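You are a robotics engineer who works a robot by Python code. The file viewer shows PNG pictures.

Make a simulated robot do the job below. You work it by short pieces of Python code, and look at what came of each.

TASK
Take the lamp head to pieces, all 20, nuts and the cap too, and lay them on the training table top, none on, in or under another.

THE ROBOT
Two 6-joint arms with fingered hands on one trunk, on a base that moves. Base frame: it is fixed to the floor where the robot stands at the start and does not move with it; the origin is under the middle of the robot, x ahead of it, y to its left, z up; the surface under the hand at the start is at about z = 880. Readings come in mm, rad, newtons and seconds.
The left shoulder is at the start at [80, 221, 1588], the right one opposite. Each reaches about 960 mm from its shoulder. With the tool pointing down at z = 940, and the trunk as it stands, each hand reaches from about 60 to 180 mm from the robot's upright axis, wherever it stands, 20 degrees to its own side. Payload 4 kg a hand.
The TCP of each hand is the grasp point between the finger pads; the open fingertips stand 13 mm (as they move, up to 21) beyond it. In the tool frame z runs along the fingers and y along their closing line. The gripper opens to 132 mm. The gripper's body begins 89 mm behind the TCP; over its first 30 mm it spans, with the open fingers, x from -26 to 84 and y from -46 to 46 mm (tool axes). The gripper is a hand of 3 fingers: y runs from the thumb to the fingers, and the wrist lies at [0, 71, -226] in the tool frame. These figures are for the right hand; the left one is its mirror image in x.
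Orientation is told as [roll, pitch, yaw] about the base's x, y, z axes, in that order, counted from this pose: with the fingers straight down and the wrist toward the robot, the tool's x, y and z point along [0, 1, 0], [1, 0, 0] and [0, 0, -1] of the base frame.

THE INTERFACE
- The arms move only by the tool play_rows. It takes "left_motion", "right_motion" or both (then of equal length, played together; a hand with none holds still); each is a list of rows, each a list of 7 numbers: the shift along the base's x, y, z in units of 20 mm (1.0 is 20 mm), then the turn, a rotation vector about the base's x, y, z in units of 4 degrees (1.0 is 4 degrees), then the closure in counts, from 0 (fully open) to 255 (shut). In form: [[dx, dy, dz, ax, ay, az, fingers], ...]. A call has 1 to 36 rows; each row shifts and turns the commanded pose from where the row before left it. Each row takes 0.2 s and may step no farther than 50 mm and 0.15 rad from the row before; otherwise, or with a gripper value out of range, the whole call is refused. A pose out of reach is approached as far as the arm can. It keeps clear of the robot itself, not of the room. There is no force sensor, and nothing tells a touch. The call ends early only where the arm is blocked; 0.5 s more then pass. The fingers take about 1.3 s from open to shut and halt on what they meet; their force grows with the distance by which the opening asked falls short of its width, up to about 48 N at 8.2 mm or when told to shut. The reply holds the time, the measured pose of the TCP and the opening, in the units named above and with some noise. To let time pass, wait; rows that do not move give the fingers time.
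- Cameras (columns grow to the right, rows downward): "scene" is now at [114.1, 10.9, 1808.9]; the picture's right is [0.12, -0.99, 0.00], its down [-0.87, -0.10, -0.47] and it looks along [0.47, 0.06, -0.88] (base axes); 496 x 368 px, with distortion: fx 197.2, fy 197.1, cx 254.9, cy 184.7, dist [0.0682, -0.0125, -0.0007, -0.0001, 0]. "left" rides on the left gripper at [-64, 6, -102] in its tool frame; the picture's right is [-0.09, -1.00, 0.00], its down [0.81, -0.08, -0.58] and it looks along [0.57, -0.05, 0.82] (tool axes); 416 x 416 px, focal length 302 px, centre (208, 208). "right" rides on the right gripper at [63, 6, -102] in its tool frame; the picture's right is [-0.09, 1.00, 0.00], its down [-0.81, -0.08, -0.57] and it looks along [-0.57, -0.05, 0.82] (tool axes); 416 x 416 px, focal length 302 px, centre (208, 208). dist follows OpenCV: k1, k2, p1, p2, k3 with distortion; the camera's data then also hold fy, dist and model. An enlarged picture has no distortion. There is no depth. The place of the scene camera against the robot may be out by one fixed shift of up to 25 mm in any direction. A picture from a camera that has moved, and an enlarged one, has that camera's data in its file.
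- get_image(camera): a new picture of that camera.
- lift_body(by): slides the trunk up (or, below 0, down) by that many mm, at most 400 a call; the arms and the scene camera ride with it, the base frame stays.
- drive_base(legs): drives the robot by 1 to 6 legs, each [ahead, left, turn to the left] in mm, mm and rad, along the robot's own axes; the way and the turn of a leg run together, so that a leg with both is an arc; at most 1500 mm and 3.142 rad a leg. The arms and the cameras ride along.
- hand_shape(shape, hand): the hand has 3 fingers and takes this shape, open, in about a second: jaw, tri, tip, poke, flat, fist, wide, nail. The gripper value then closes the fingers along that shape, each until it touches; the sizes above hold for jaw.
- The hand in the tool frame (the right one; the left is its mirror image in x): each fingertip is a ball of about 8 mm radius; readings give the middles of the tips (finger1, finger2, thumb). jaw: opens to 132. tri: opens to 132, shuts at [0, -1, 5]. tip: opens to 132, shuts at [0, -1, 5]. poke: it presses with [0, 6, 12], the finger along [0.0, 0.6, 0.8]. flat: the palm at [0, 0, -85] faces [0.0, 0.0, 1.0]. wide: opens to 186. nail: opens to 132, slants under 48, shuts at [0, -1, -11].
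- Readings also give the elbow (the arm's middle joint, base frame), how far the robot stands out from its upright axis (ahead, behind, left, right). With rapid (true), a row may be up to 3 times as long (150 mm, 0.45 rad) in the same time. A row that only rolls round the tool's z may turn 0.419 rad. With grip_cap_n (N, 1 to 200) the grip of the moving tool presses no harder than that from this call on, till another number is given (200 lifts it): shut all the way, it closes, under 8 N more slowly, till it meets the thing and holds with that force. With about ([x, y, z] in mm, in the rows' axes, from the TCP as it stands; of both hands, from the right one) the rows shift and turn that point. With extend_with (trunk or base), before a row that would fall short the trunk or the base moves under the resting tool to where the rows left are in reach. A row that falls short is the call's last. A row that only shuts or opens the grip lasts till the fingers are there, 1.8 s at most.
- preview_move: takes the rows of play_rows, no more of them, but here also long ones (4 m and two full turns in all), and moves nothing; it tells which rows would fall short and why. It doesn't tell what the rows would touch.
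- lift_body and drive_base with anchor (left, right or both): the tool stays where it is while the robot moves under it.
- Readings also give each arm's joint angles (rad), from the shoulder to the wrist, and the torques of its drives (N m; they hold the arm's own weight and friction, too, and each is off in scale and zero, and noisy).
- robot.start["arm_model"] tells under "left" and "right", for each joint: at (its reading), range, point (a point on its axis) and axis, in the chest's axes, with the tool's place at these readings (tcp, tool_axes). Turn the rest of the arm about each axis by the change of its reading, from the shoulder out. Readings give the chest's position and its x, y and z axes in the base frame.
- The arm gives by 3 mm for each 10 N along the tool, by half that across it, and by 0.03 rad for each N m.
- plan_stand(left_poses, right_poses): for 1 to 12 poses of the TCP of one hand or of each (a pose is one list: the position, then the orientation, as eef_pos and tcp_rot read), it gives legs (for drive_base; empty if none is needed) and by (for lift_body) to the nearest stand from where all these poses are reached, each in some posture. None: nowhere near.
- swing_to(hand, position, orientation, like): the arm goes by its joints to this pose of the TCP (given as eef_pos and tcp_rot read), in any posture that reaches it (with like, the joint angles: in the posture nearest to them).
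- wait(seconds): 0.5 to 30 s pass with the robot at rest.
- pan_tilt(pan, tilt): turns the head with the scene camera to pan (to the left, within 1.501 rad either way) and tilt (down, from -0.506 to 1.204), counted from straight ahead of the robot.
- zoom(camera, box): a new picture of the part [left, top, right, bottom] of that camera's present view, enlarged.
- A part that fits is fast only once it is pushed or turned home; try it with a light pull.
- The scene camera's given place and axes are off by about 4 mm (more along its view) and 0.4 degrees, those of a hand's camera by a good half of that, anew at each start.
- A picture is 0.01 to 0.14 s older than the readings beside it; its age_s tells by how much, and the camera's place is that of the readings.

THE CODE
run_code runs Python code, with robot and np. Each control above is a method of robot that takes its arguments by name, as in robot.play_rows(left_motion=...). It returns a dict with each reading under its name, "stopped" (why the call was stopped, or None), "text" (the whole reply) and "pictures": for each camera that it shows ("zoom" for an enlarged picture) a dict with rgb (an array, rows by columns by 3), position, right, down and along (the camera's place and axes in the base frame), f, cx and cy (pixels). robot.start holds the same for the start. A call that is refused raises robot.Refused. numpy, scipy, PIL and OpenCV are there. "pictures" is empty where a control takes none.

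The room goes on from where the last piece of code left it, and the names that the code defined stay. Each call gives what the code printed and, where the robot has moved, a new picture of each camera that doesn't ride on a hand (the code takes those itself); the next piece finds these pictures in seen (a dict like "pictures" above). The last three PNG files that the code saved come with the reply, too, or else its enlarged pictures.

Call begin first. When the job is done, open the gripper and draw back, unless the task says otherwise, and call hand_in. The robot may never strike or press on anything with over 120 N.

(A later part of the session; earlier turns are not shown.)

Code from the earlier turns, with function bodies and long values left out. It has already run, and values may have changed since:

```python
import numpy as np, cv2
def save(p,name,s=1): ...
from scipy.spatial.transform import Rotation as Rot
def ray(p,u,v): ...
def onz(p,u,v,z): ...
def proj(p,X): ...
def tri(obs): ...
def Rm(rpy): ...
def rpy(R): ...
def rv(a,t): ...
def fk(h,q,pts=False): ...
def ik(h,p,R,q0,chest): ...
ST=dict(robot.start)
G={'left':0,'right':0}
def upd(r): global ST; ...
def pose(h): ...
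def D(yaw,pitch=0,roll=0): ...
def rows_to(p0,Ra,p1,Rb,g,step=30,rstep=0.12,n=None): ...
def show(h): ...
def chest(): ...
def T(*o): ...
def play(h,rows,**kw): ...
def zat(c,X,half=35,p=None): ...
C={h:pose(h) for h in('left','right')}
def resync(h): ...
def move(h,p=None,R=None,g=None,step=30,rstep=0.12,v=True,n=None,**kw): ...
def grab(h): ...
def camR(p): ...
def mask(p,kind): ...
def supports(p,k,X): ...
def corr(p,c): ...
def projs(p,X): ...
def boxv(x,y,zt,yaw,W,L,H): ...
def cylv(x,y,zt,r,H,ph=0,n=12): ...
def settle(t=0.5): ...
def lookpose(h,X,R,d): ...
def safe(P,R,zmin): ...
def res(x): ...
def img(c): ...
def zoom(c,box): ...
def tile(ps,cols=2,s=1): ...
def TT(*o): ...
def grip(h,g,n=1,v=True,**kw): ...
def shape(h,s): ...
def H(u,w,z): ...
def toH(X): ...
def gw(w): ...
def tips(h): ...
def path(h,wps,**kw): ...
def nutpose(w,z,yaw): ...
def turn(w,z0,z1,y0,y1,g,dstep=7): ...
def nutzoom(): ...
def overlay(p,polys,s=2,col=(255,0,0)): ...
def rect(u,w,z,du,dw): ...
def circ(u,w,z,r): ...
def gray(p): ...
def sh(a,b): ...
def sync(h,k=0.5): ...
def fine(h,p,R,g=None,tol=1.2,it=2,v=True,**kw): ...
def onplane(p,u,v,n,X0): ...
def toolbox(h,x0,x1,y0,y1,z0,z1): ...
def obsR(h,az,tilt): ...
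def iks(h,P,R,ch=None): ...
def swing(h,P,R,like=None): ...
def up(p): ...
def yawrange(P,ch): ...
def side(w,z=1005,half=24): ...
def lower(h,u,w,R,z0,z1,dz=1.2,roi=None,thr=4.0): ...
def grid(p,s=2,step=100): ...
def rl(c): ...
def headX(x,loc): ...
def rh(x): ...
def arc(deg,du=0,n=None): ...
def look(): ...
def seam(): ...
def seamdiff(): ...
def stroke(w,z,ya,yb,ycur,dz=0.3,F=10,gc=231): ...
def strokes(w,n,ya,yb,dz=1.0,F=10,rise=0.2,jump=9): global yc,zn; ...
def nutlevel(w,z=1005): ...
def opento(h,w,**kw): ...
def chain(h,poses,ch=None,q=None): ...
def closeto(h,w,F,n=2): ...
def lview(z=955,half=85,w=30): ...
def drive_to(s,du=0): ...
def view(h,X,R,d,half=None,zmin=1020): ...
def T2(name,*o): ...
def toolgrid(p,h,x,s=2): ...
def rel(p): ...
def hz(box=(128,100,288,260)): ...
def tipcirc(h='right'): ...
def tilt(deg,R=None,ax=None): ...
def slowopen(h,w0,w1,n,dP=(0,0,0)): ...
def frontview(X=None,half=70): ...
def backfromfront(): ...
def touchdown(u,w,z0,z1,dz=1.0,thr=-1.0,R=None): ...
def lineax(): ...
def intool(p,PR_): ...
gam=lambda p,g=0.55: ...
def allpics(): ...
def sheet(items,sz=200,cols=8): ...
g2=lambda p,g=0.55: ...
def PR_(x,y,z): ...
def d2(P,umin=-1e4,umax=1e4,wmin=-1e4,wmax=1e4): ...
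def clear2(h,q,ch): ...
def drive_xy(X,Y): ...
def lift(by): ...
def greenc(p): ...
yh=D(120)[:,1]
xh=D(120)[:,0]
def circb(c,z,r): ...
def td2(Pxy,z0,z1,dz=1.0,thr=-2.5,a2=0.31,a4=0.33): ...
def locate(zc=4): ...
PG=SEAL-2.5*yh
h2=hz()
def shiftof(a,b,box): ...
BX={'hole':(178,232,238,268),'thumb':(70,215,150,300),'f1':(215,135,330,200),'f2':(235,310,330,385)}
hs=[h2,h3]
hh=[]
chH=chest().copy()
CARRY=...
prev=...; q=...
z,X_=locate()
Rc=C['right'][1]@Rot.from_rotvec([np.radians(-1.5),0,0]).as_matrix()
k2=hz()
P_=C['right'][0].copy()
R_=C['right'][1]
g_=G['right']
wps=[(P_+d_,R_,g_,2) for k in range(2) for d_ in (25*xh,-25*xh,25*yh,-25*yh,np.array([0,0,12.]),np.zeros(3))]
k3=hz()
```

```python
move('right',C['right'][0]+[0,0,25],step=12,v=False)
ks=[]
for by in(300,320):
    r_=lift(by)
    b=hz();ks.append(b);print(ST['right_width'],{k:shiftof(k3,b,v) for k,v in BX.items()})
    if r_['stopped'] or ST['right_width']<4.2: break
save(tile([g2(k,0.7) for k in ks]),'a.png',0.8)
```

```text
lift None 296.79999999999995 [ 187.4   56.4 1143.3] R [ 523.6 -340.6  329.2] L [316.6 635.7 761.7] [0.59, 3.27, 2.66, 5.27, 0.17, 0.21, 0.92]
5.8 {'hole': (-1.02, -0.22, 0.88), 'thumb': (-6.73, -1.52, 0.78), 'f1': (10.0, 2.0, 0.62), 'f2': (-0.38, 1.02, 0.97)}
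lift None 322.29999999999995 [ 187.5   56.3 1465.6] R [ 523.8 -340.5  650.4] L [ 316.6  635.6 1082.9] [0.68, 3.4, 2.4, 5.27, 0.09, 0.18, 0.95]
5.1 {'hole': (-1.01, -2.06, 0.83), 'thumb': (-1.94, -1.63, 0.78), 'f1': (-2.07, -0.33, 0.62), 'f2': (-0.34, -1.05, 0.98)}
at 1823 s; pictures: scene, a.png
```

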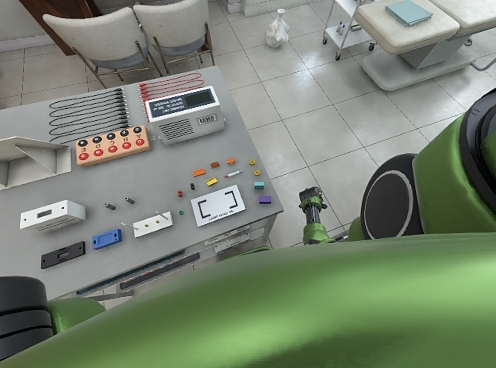

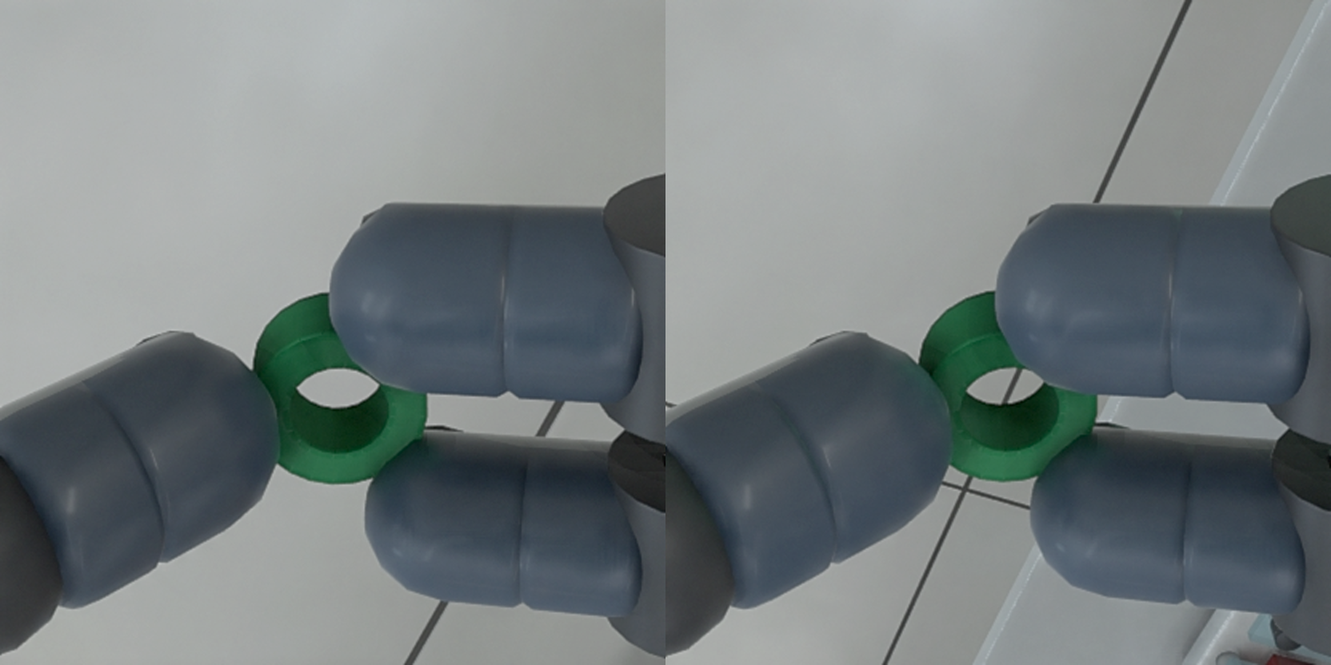

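```python
g_=G['right'];Tl=Rot.from_rotvec([np.radians(-1.5),0,0]).as_matrix()
resync('right')
ok=path('right',[(np.array([524.,-343,750]),D(120)@Tl,g_,3),(np.array([552.,-360,850]),D(120)@Tl,g_,3),(np.array([640.,-370,910]),D(125)@Tl,g_,3),(H(230,-330,910),D(140)@Tl,g_,6),(H(250,-170,900),D(150)@Tl,g_,5),(H(250,-165,889),D(150)@Tl,g_,2)])
settle()
b=hz();print(ok,toH(pose('right')[0]),ST['right_width'])
save(tile([g2(b,0.7),grid(img('right'))]),'a.png',0.8)
```

```text
True [ 249.94 -164.61  887.2 ] 5.6
at 1828 s; pictures: scene, a.png
```

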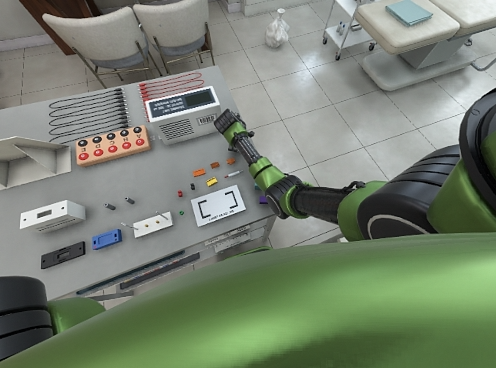

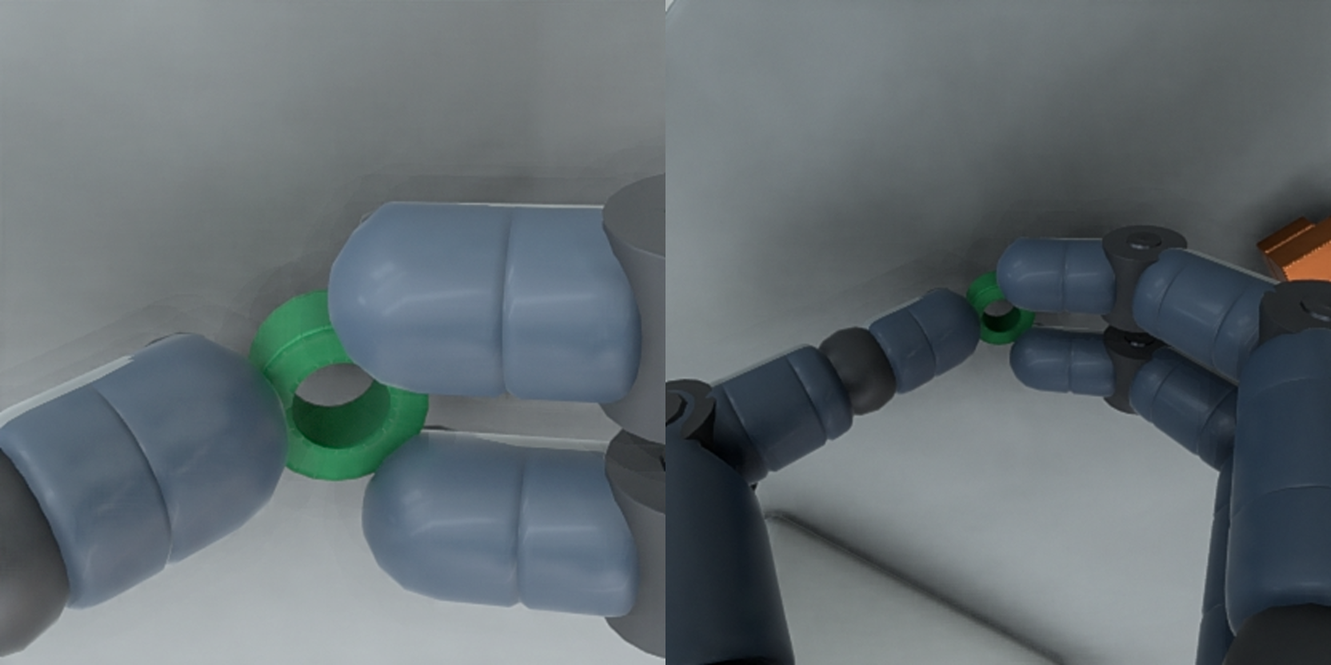

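```python
sync('right',0.6)
move('right',H(260,-168,884),step=6,v=False)
zz=td2(H(260,-168,0)[:2],881.5,876,thr=-1.8,a2=0.6,a4=0.42)
slowopen('right',3,16,4);opento('right',22,grip_cap_n=12)
b1_=hz()
move('right',H(260,-168,905),step=6,v=False)
move('right',H(260,-168,960),step=15,v=False);settle()
b2_=img('right')
save(tile([g2(b1_,0.8),grid(b2_)]),'a.png',0.8)
```

```text
880.5 [835.4 -49.5 880.2] [891.53 891.15 891.38] F -0.8
879.5 [835.7 -49.2 877.7] [890.48 888.65 888.88] F -1.0
878.5 [836.4 -49.7 879. ] [891.78 890.52 890.18] F -1.6
877.5 [836.7 -49.8 878.9] [891.68 890.34 890.08] F -1.5
876.5 [836.6 -49.7 878.7] [891.48 889.43 889.88] F -2.8
open 24.3
at 1842 s; pictures: scene, a.png
```

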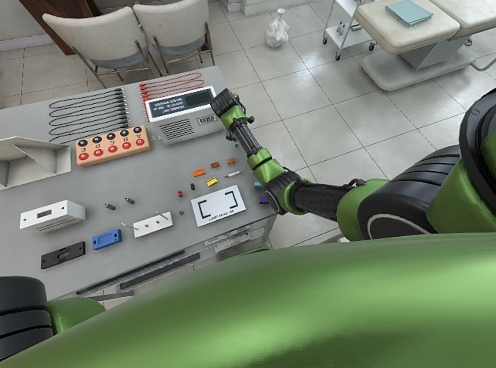

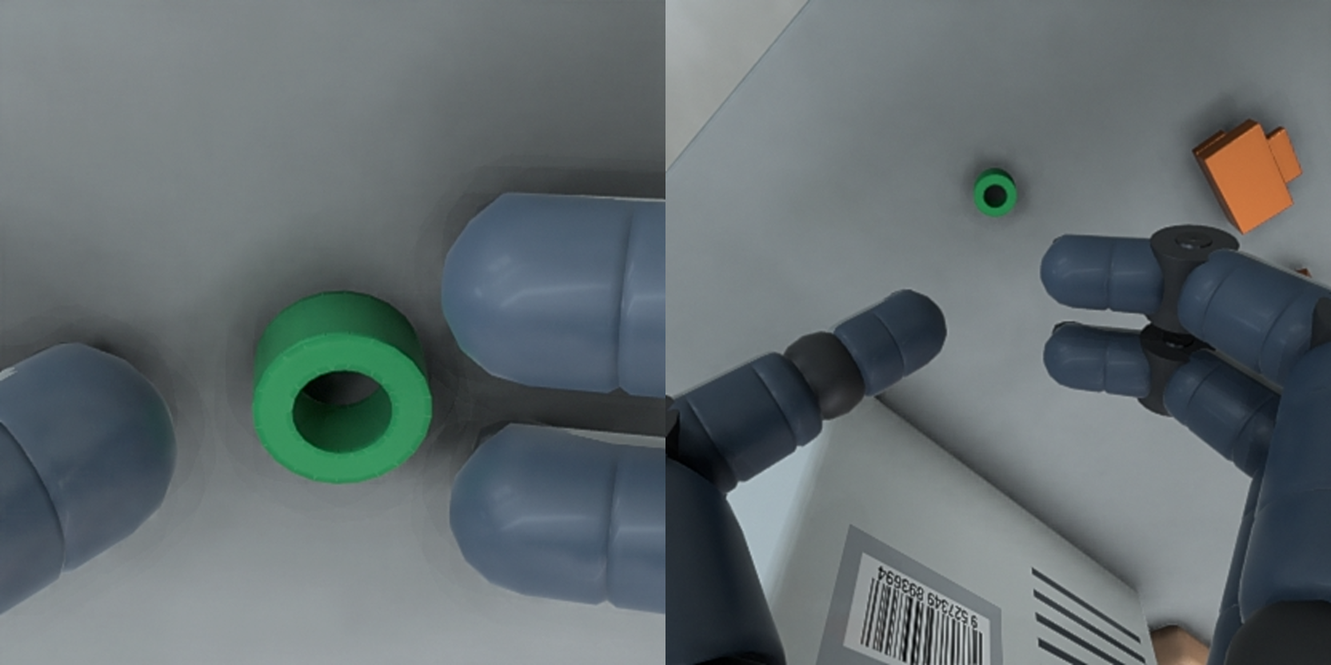

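```python
move('right',H(230,-200,1080),D(150),step=25,v=False)
move('right',H(120,-430,1120),D(135),step=30,v=False)
shape('right','jaw');grip('left',0,2,v=False,grip_cap_n=50)
drive_xy(70,120)
upd(robot.pan_tilt(pan=0.15,tilt=1.0));settle(3)
s9=img('scene')
f_a=zat('scene',H(90,-50,890),70,s9);f_b=zat('scene',H(70,400,890),80,s9)
save(f_a,'a.png',3);save(f_b,'b.png',3)
print(toH(pose('right')[0]), toH(pose('left')[0]), ST['right_width'], ST['left_width'])
```

```text
drive None [69.5, 124.1, -0.003] right at [   4.97 -355.93 1119.3 ]
[   4.87 -355.93 1119.5 ] [-326.47  625.17 1082.5 ] 132.0 131.0
at 1855 s; pictures: scene, a.png, b.png
```

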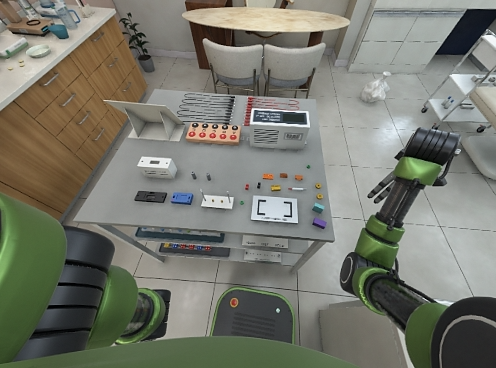

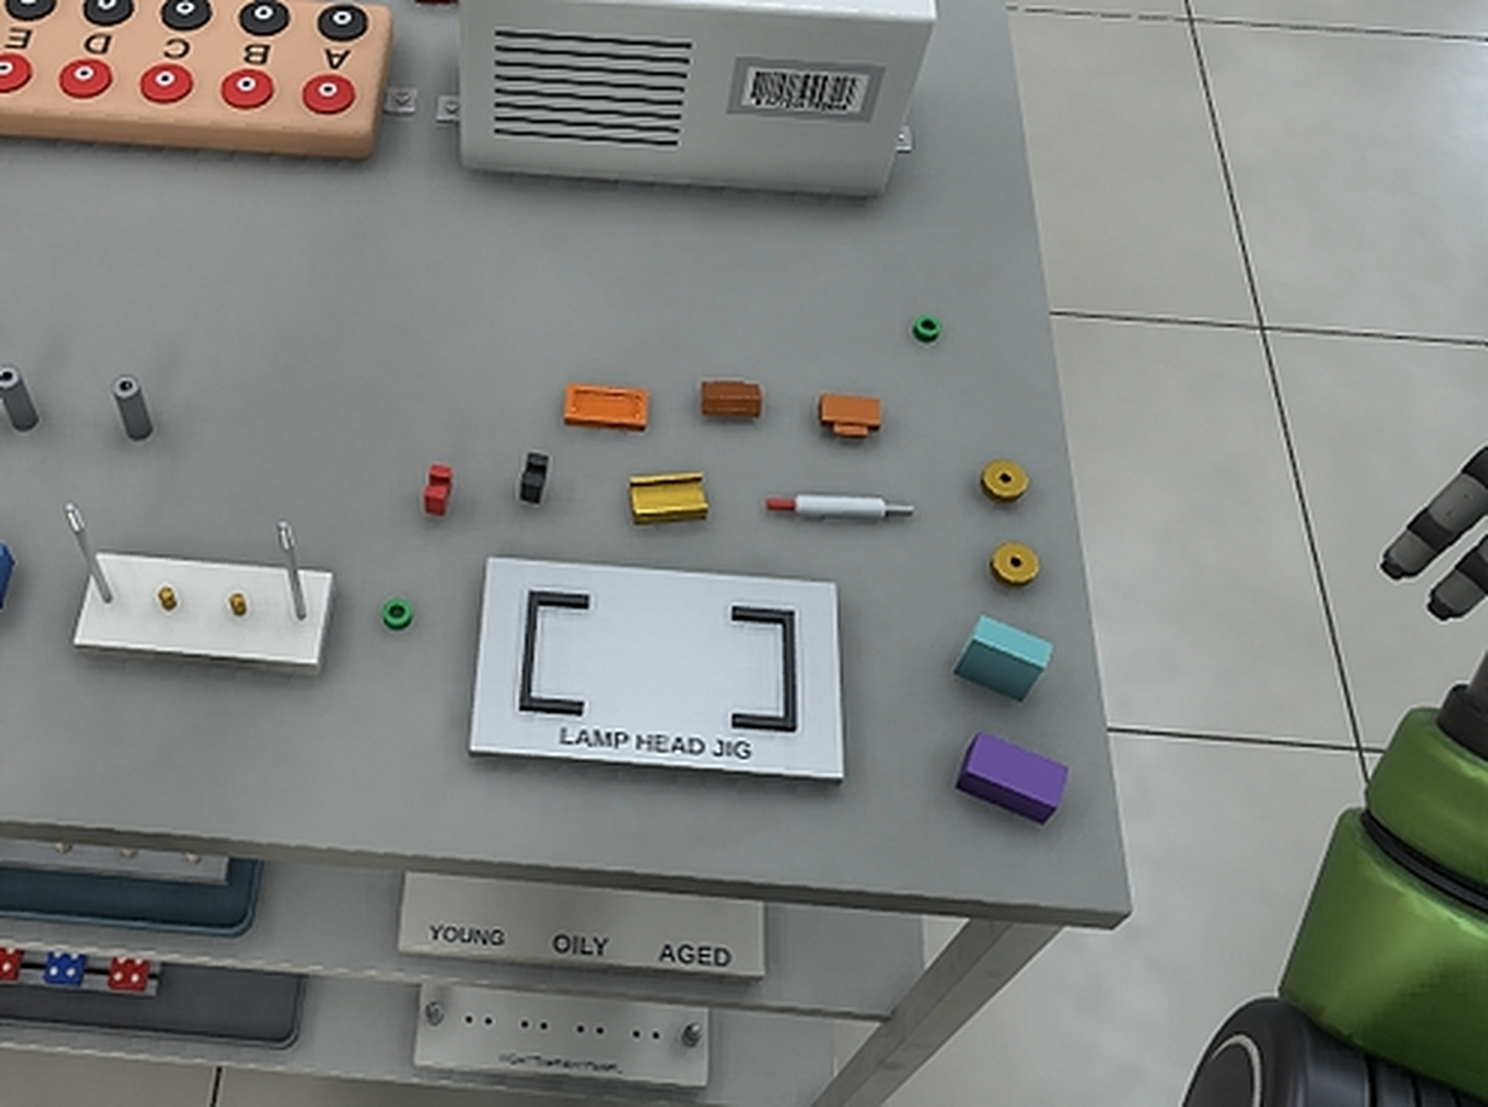

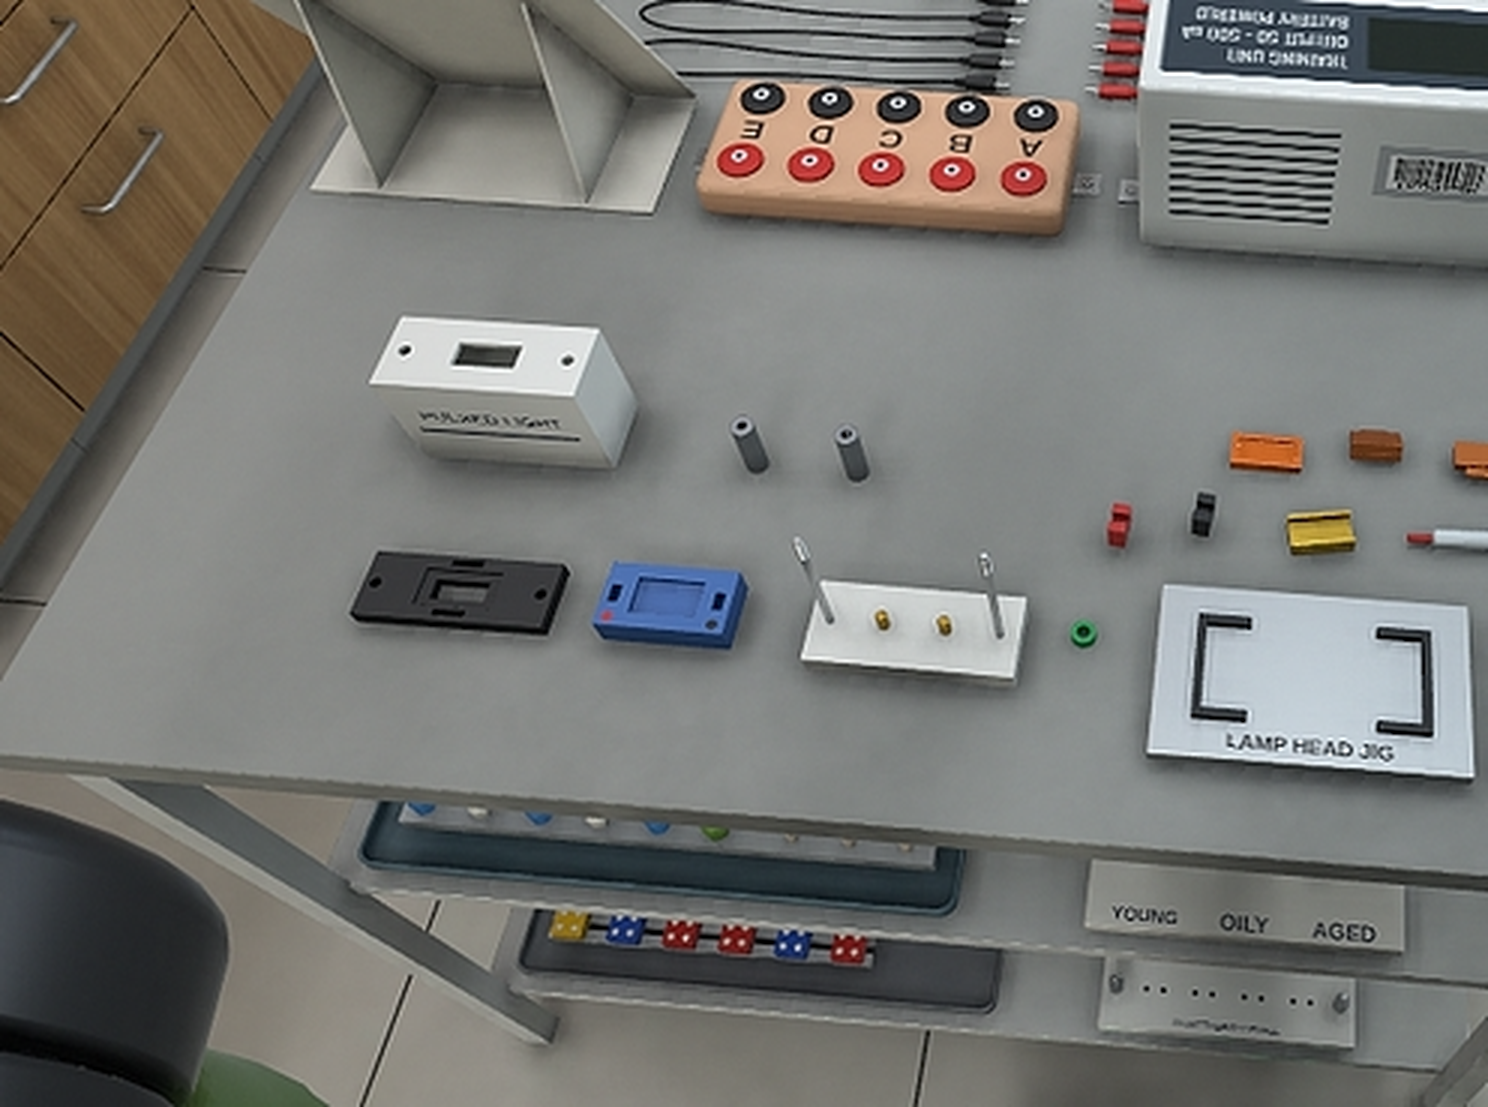

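Request:
hand_in()

```text
Handed in.
```

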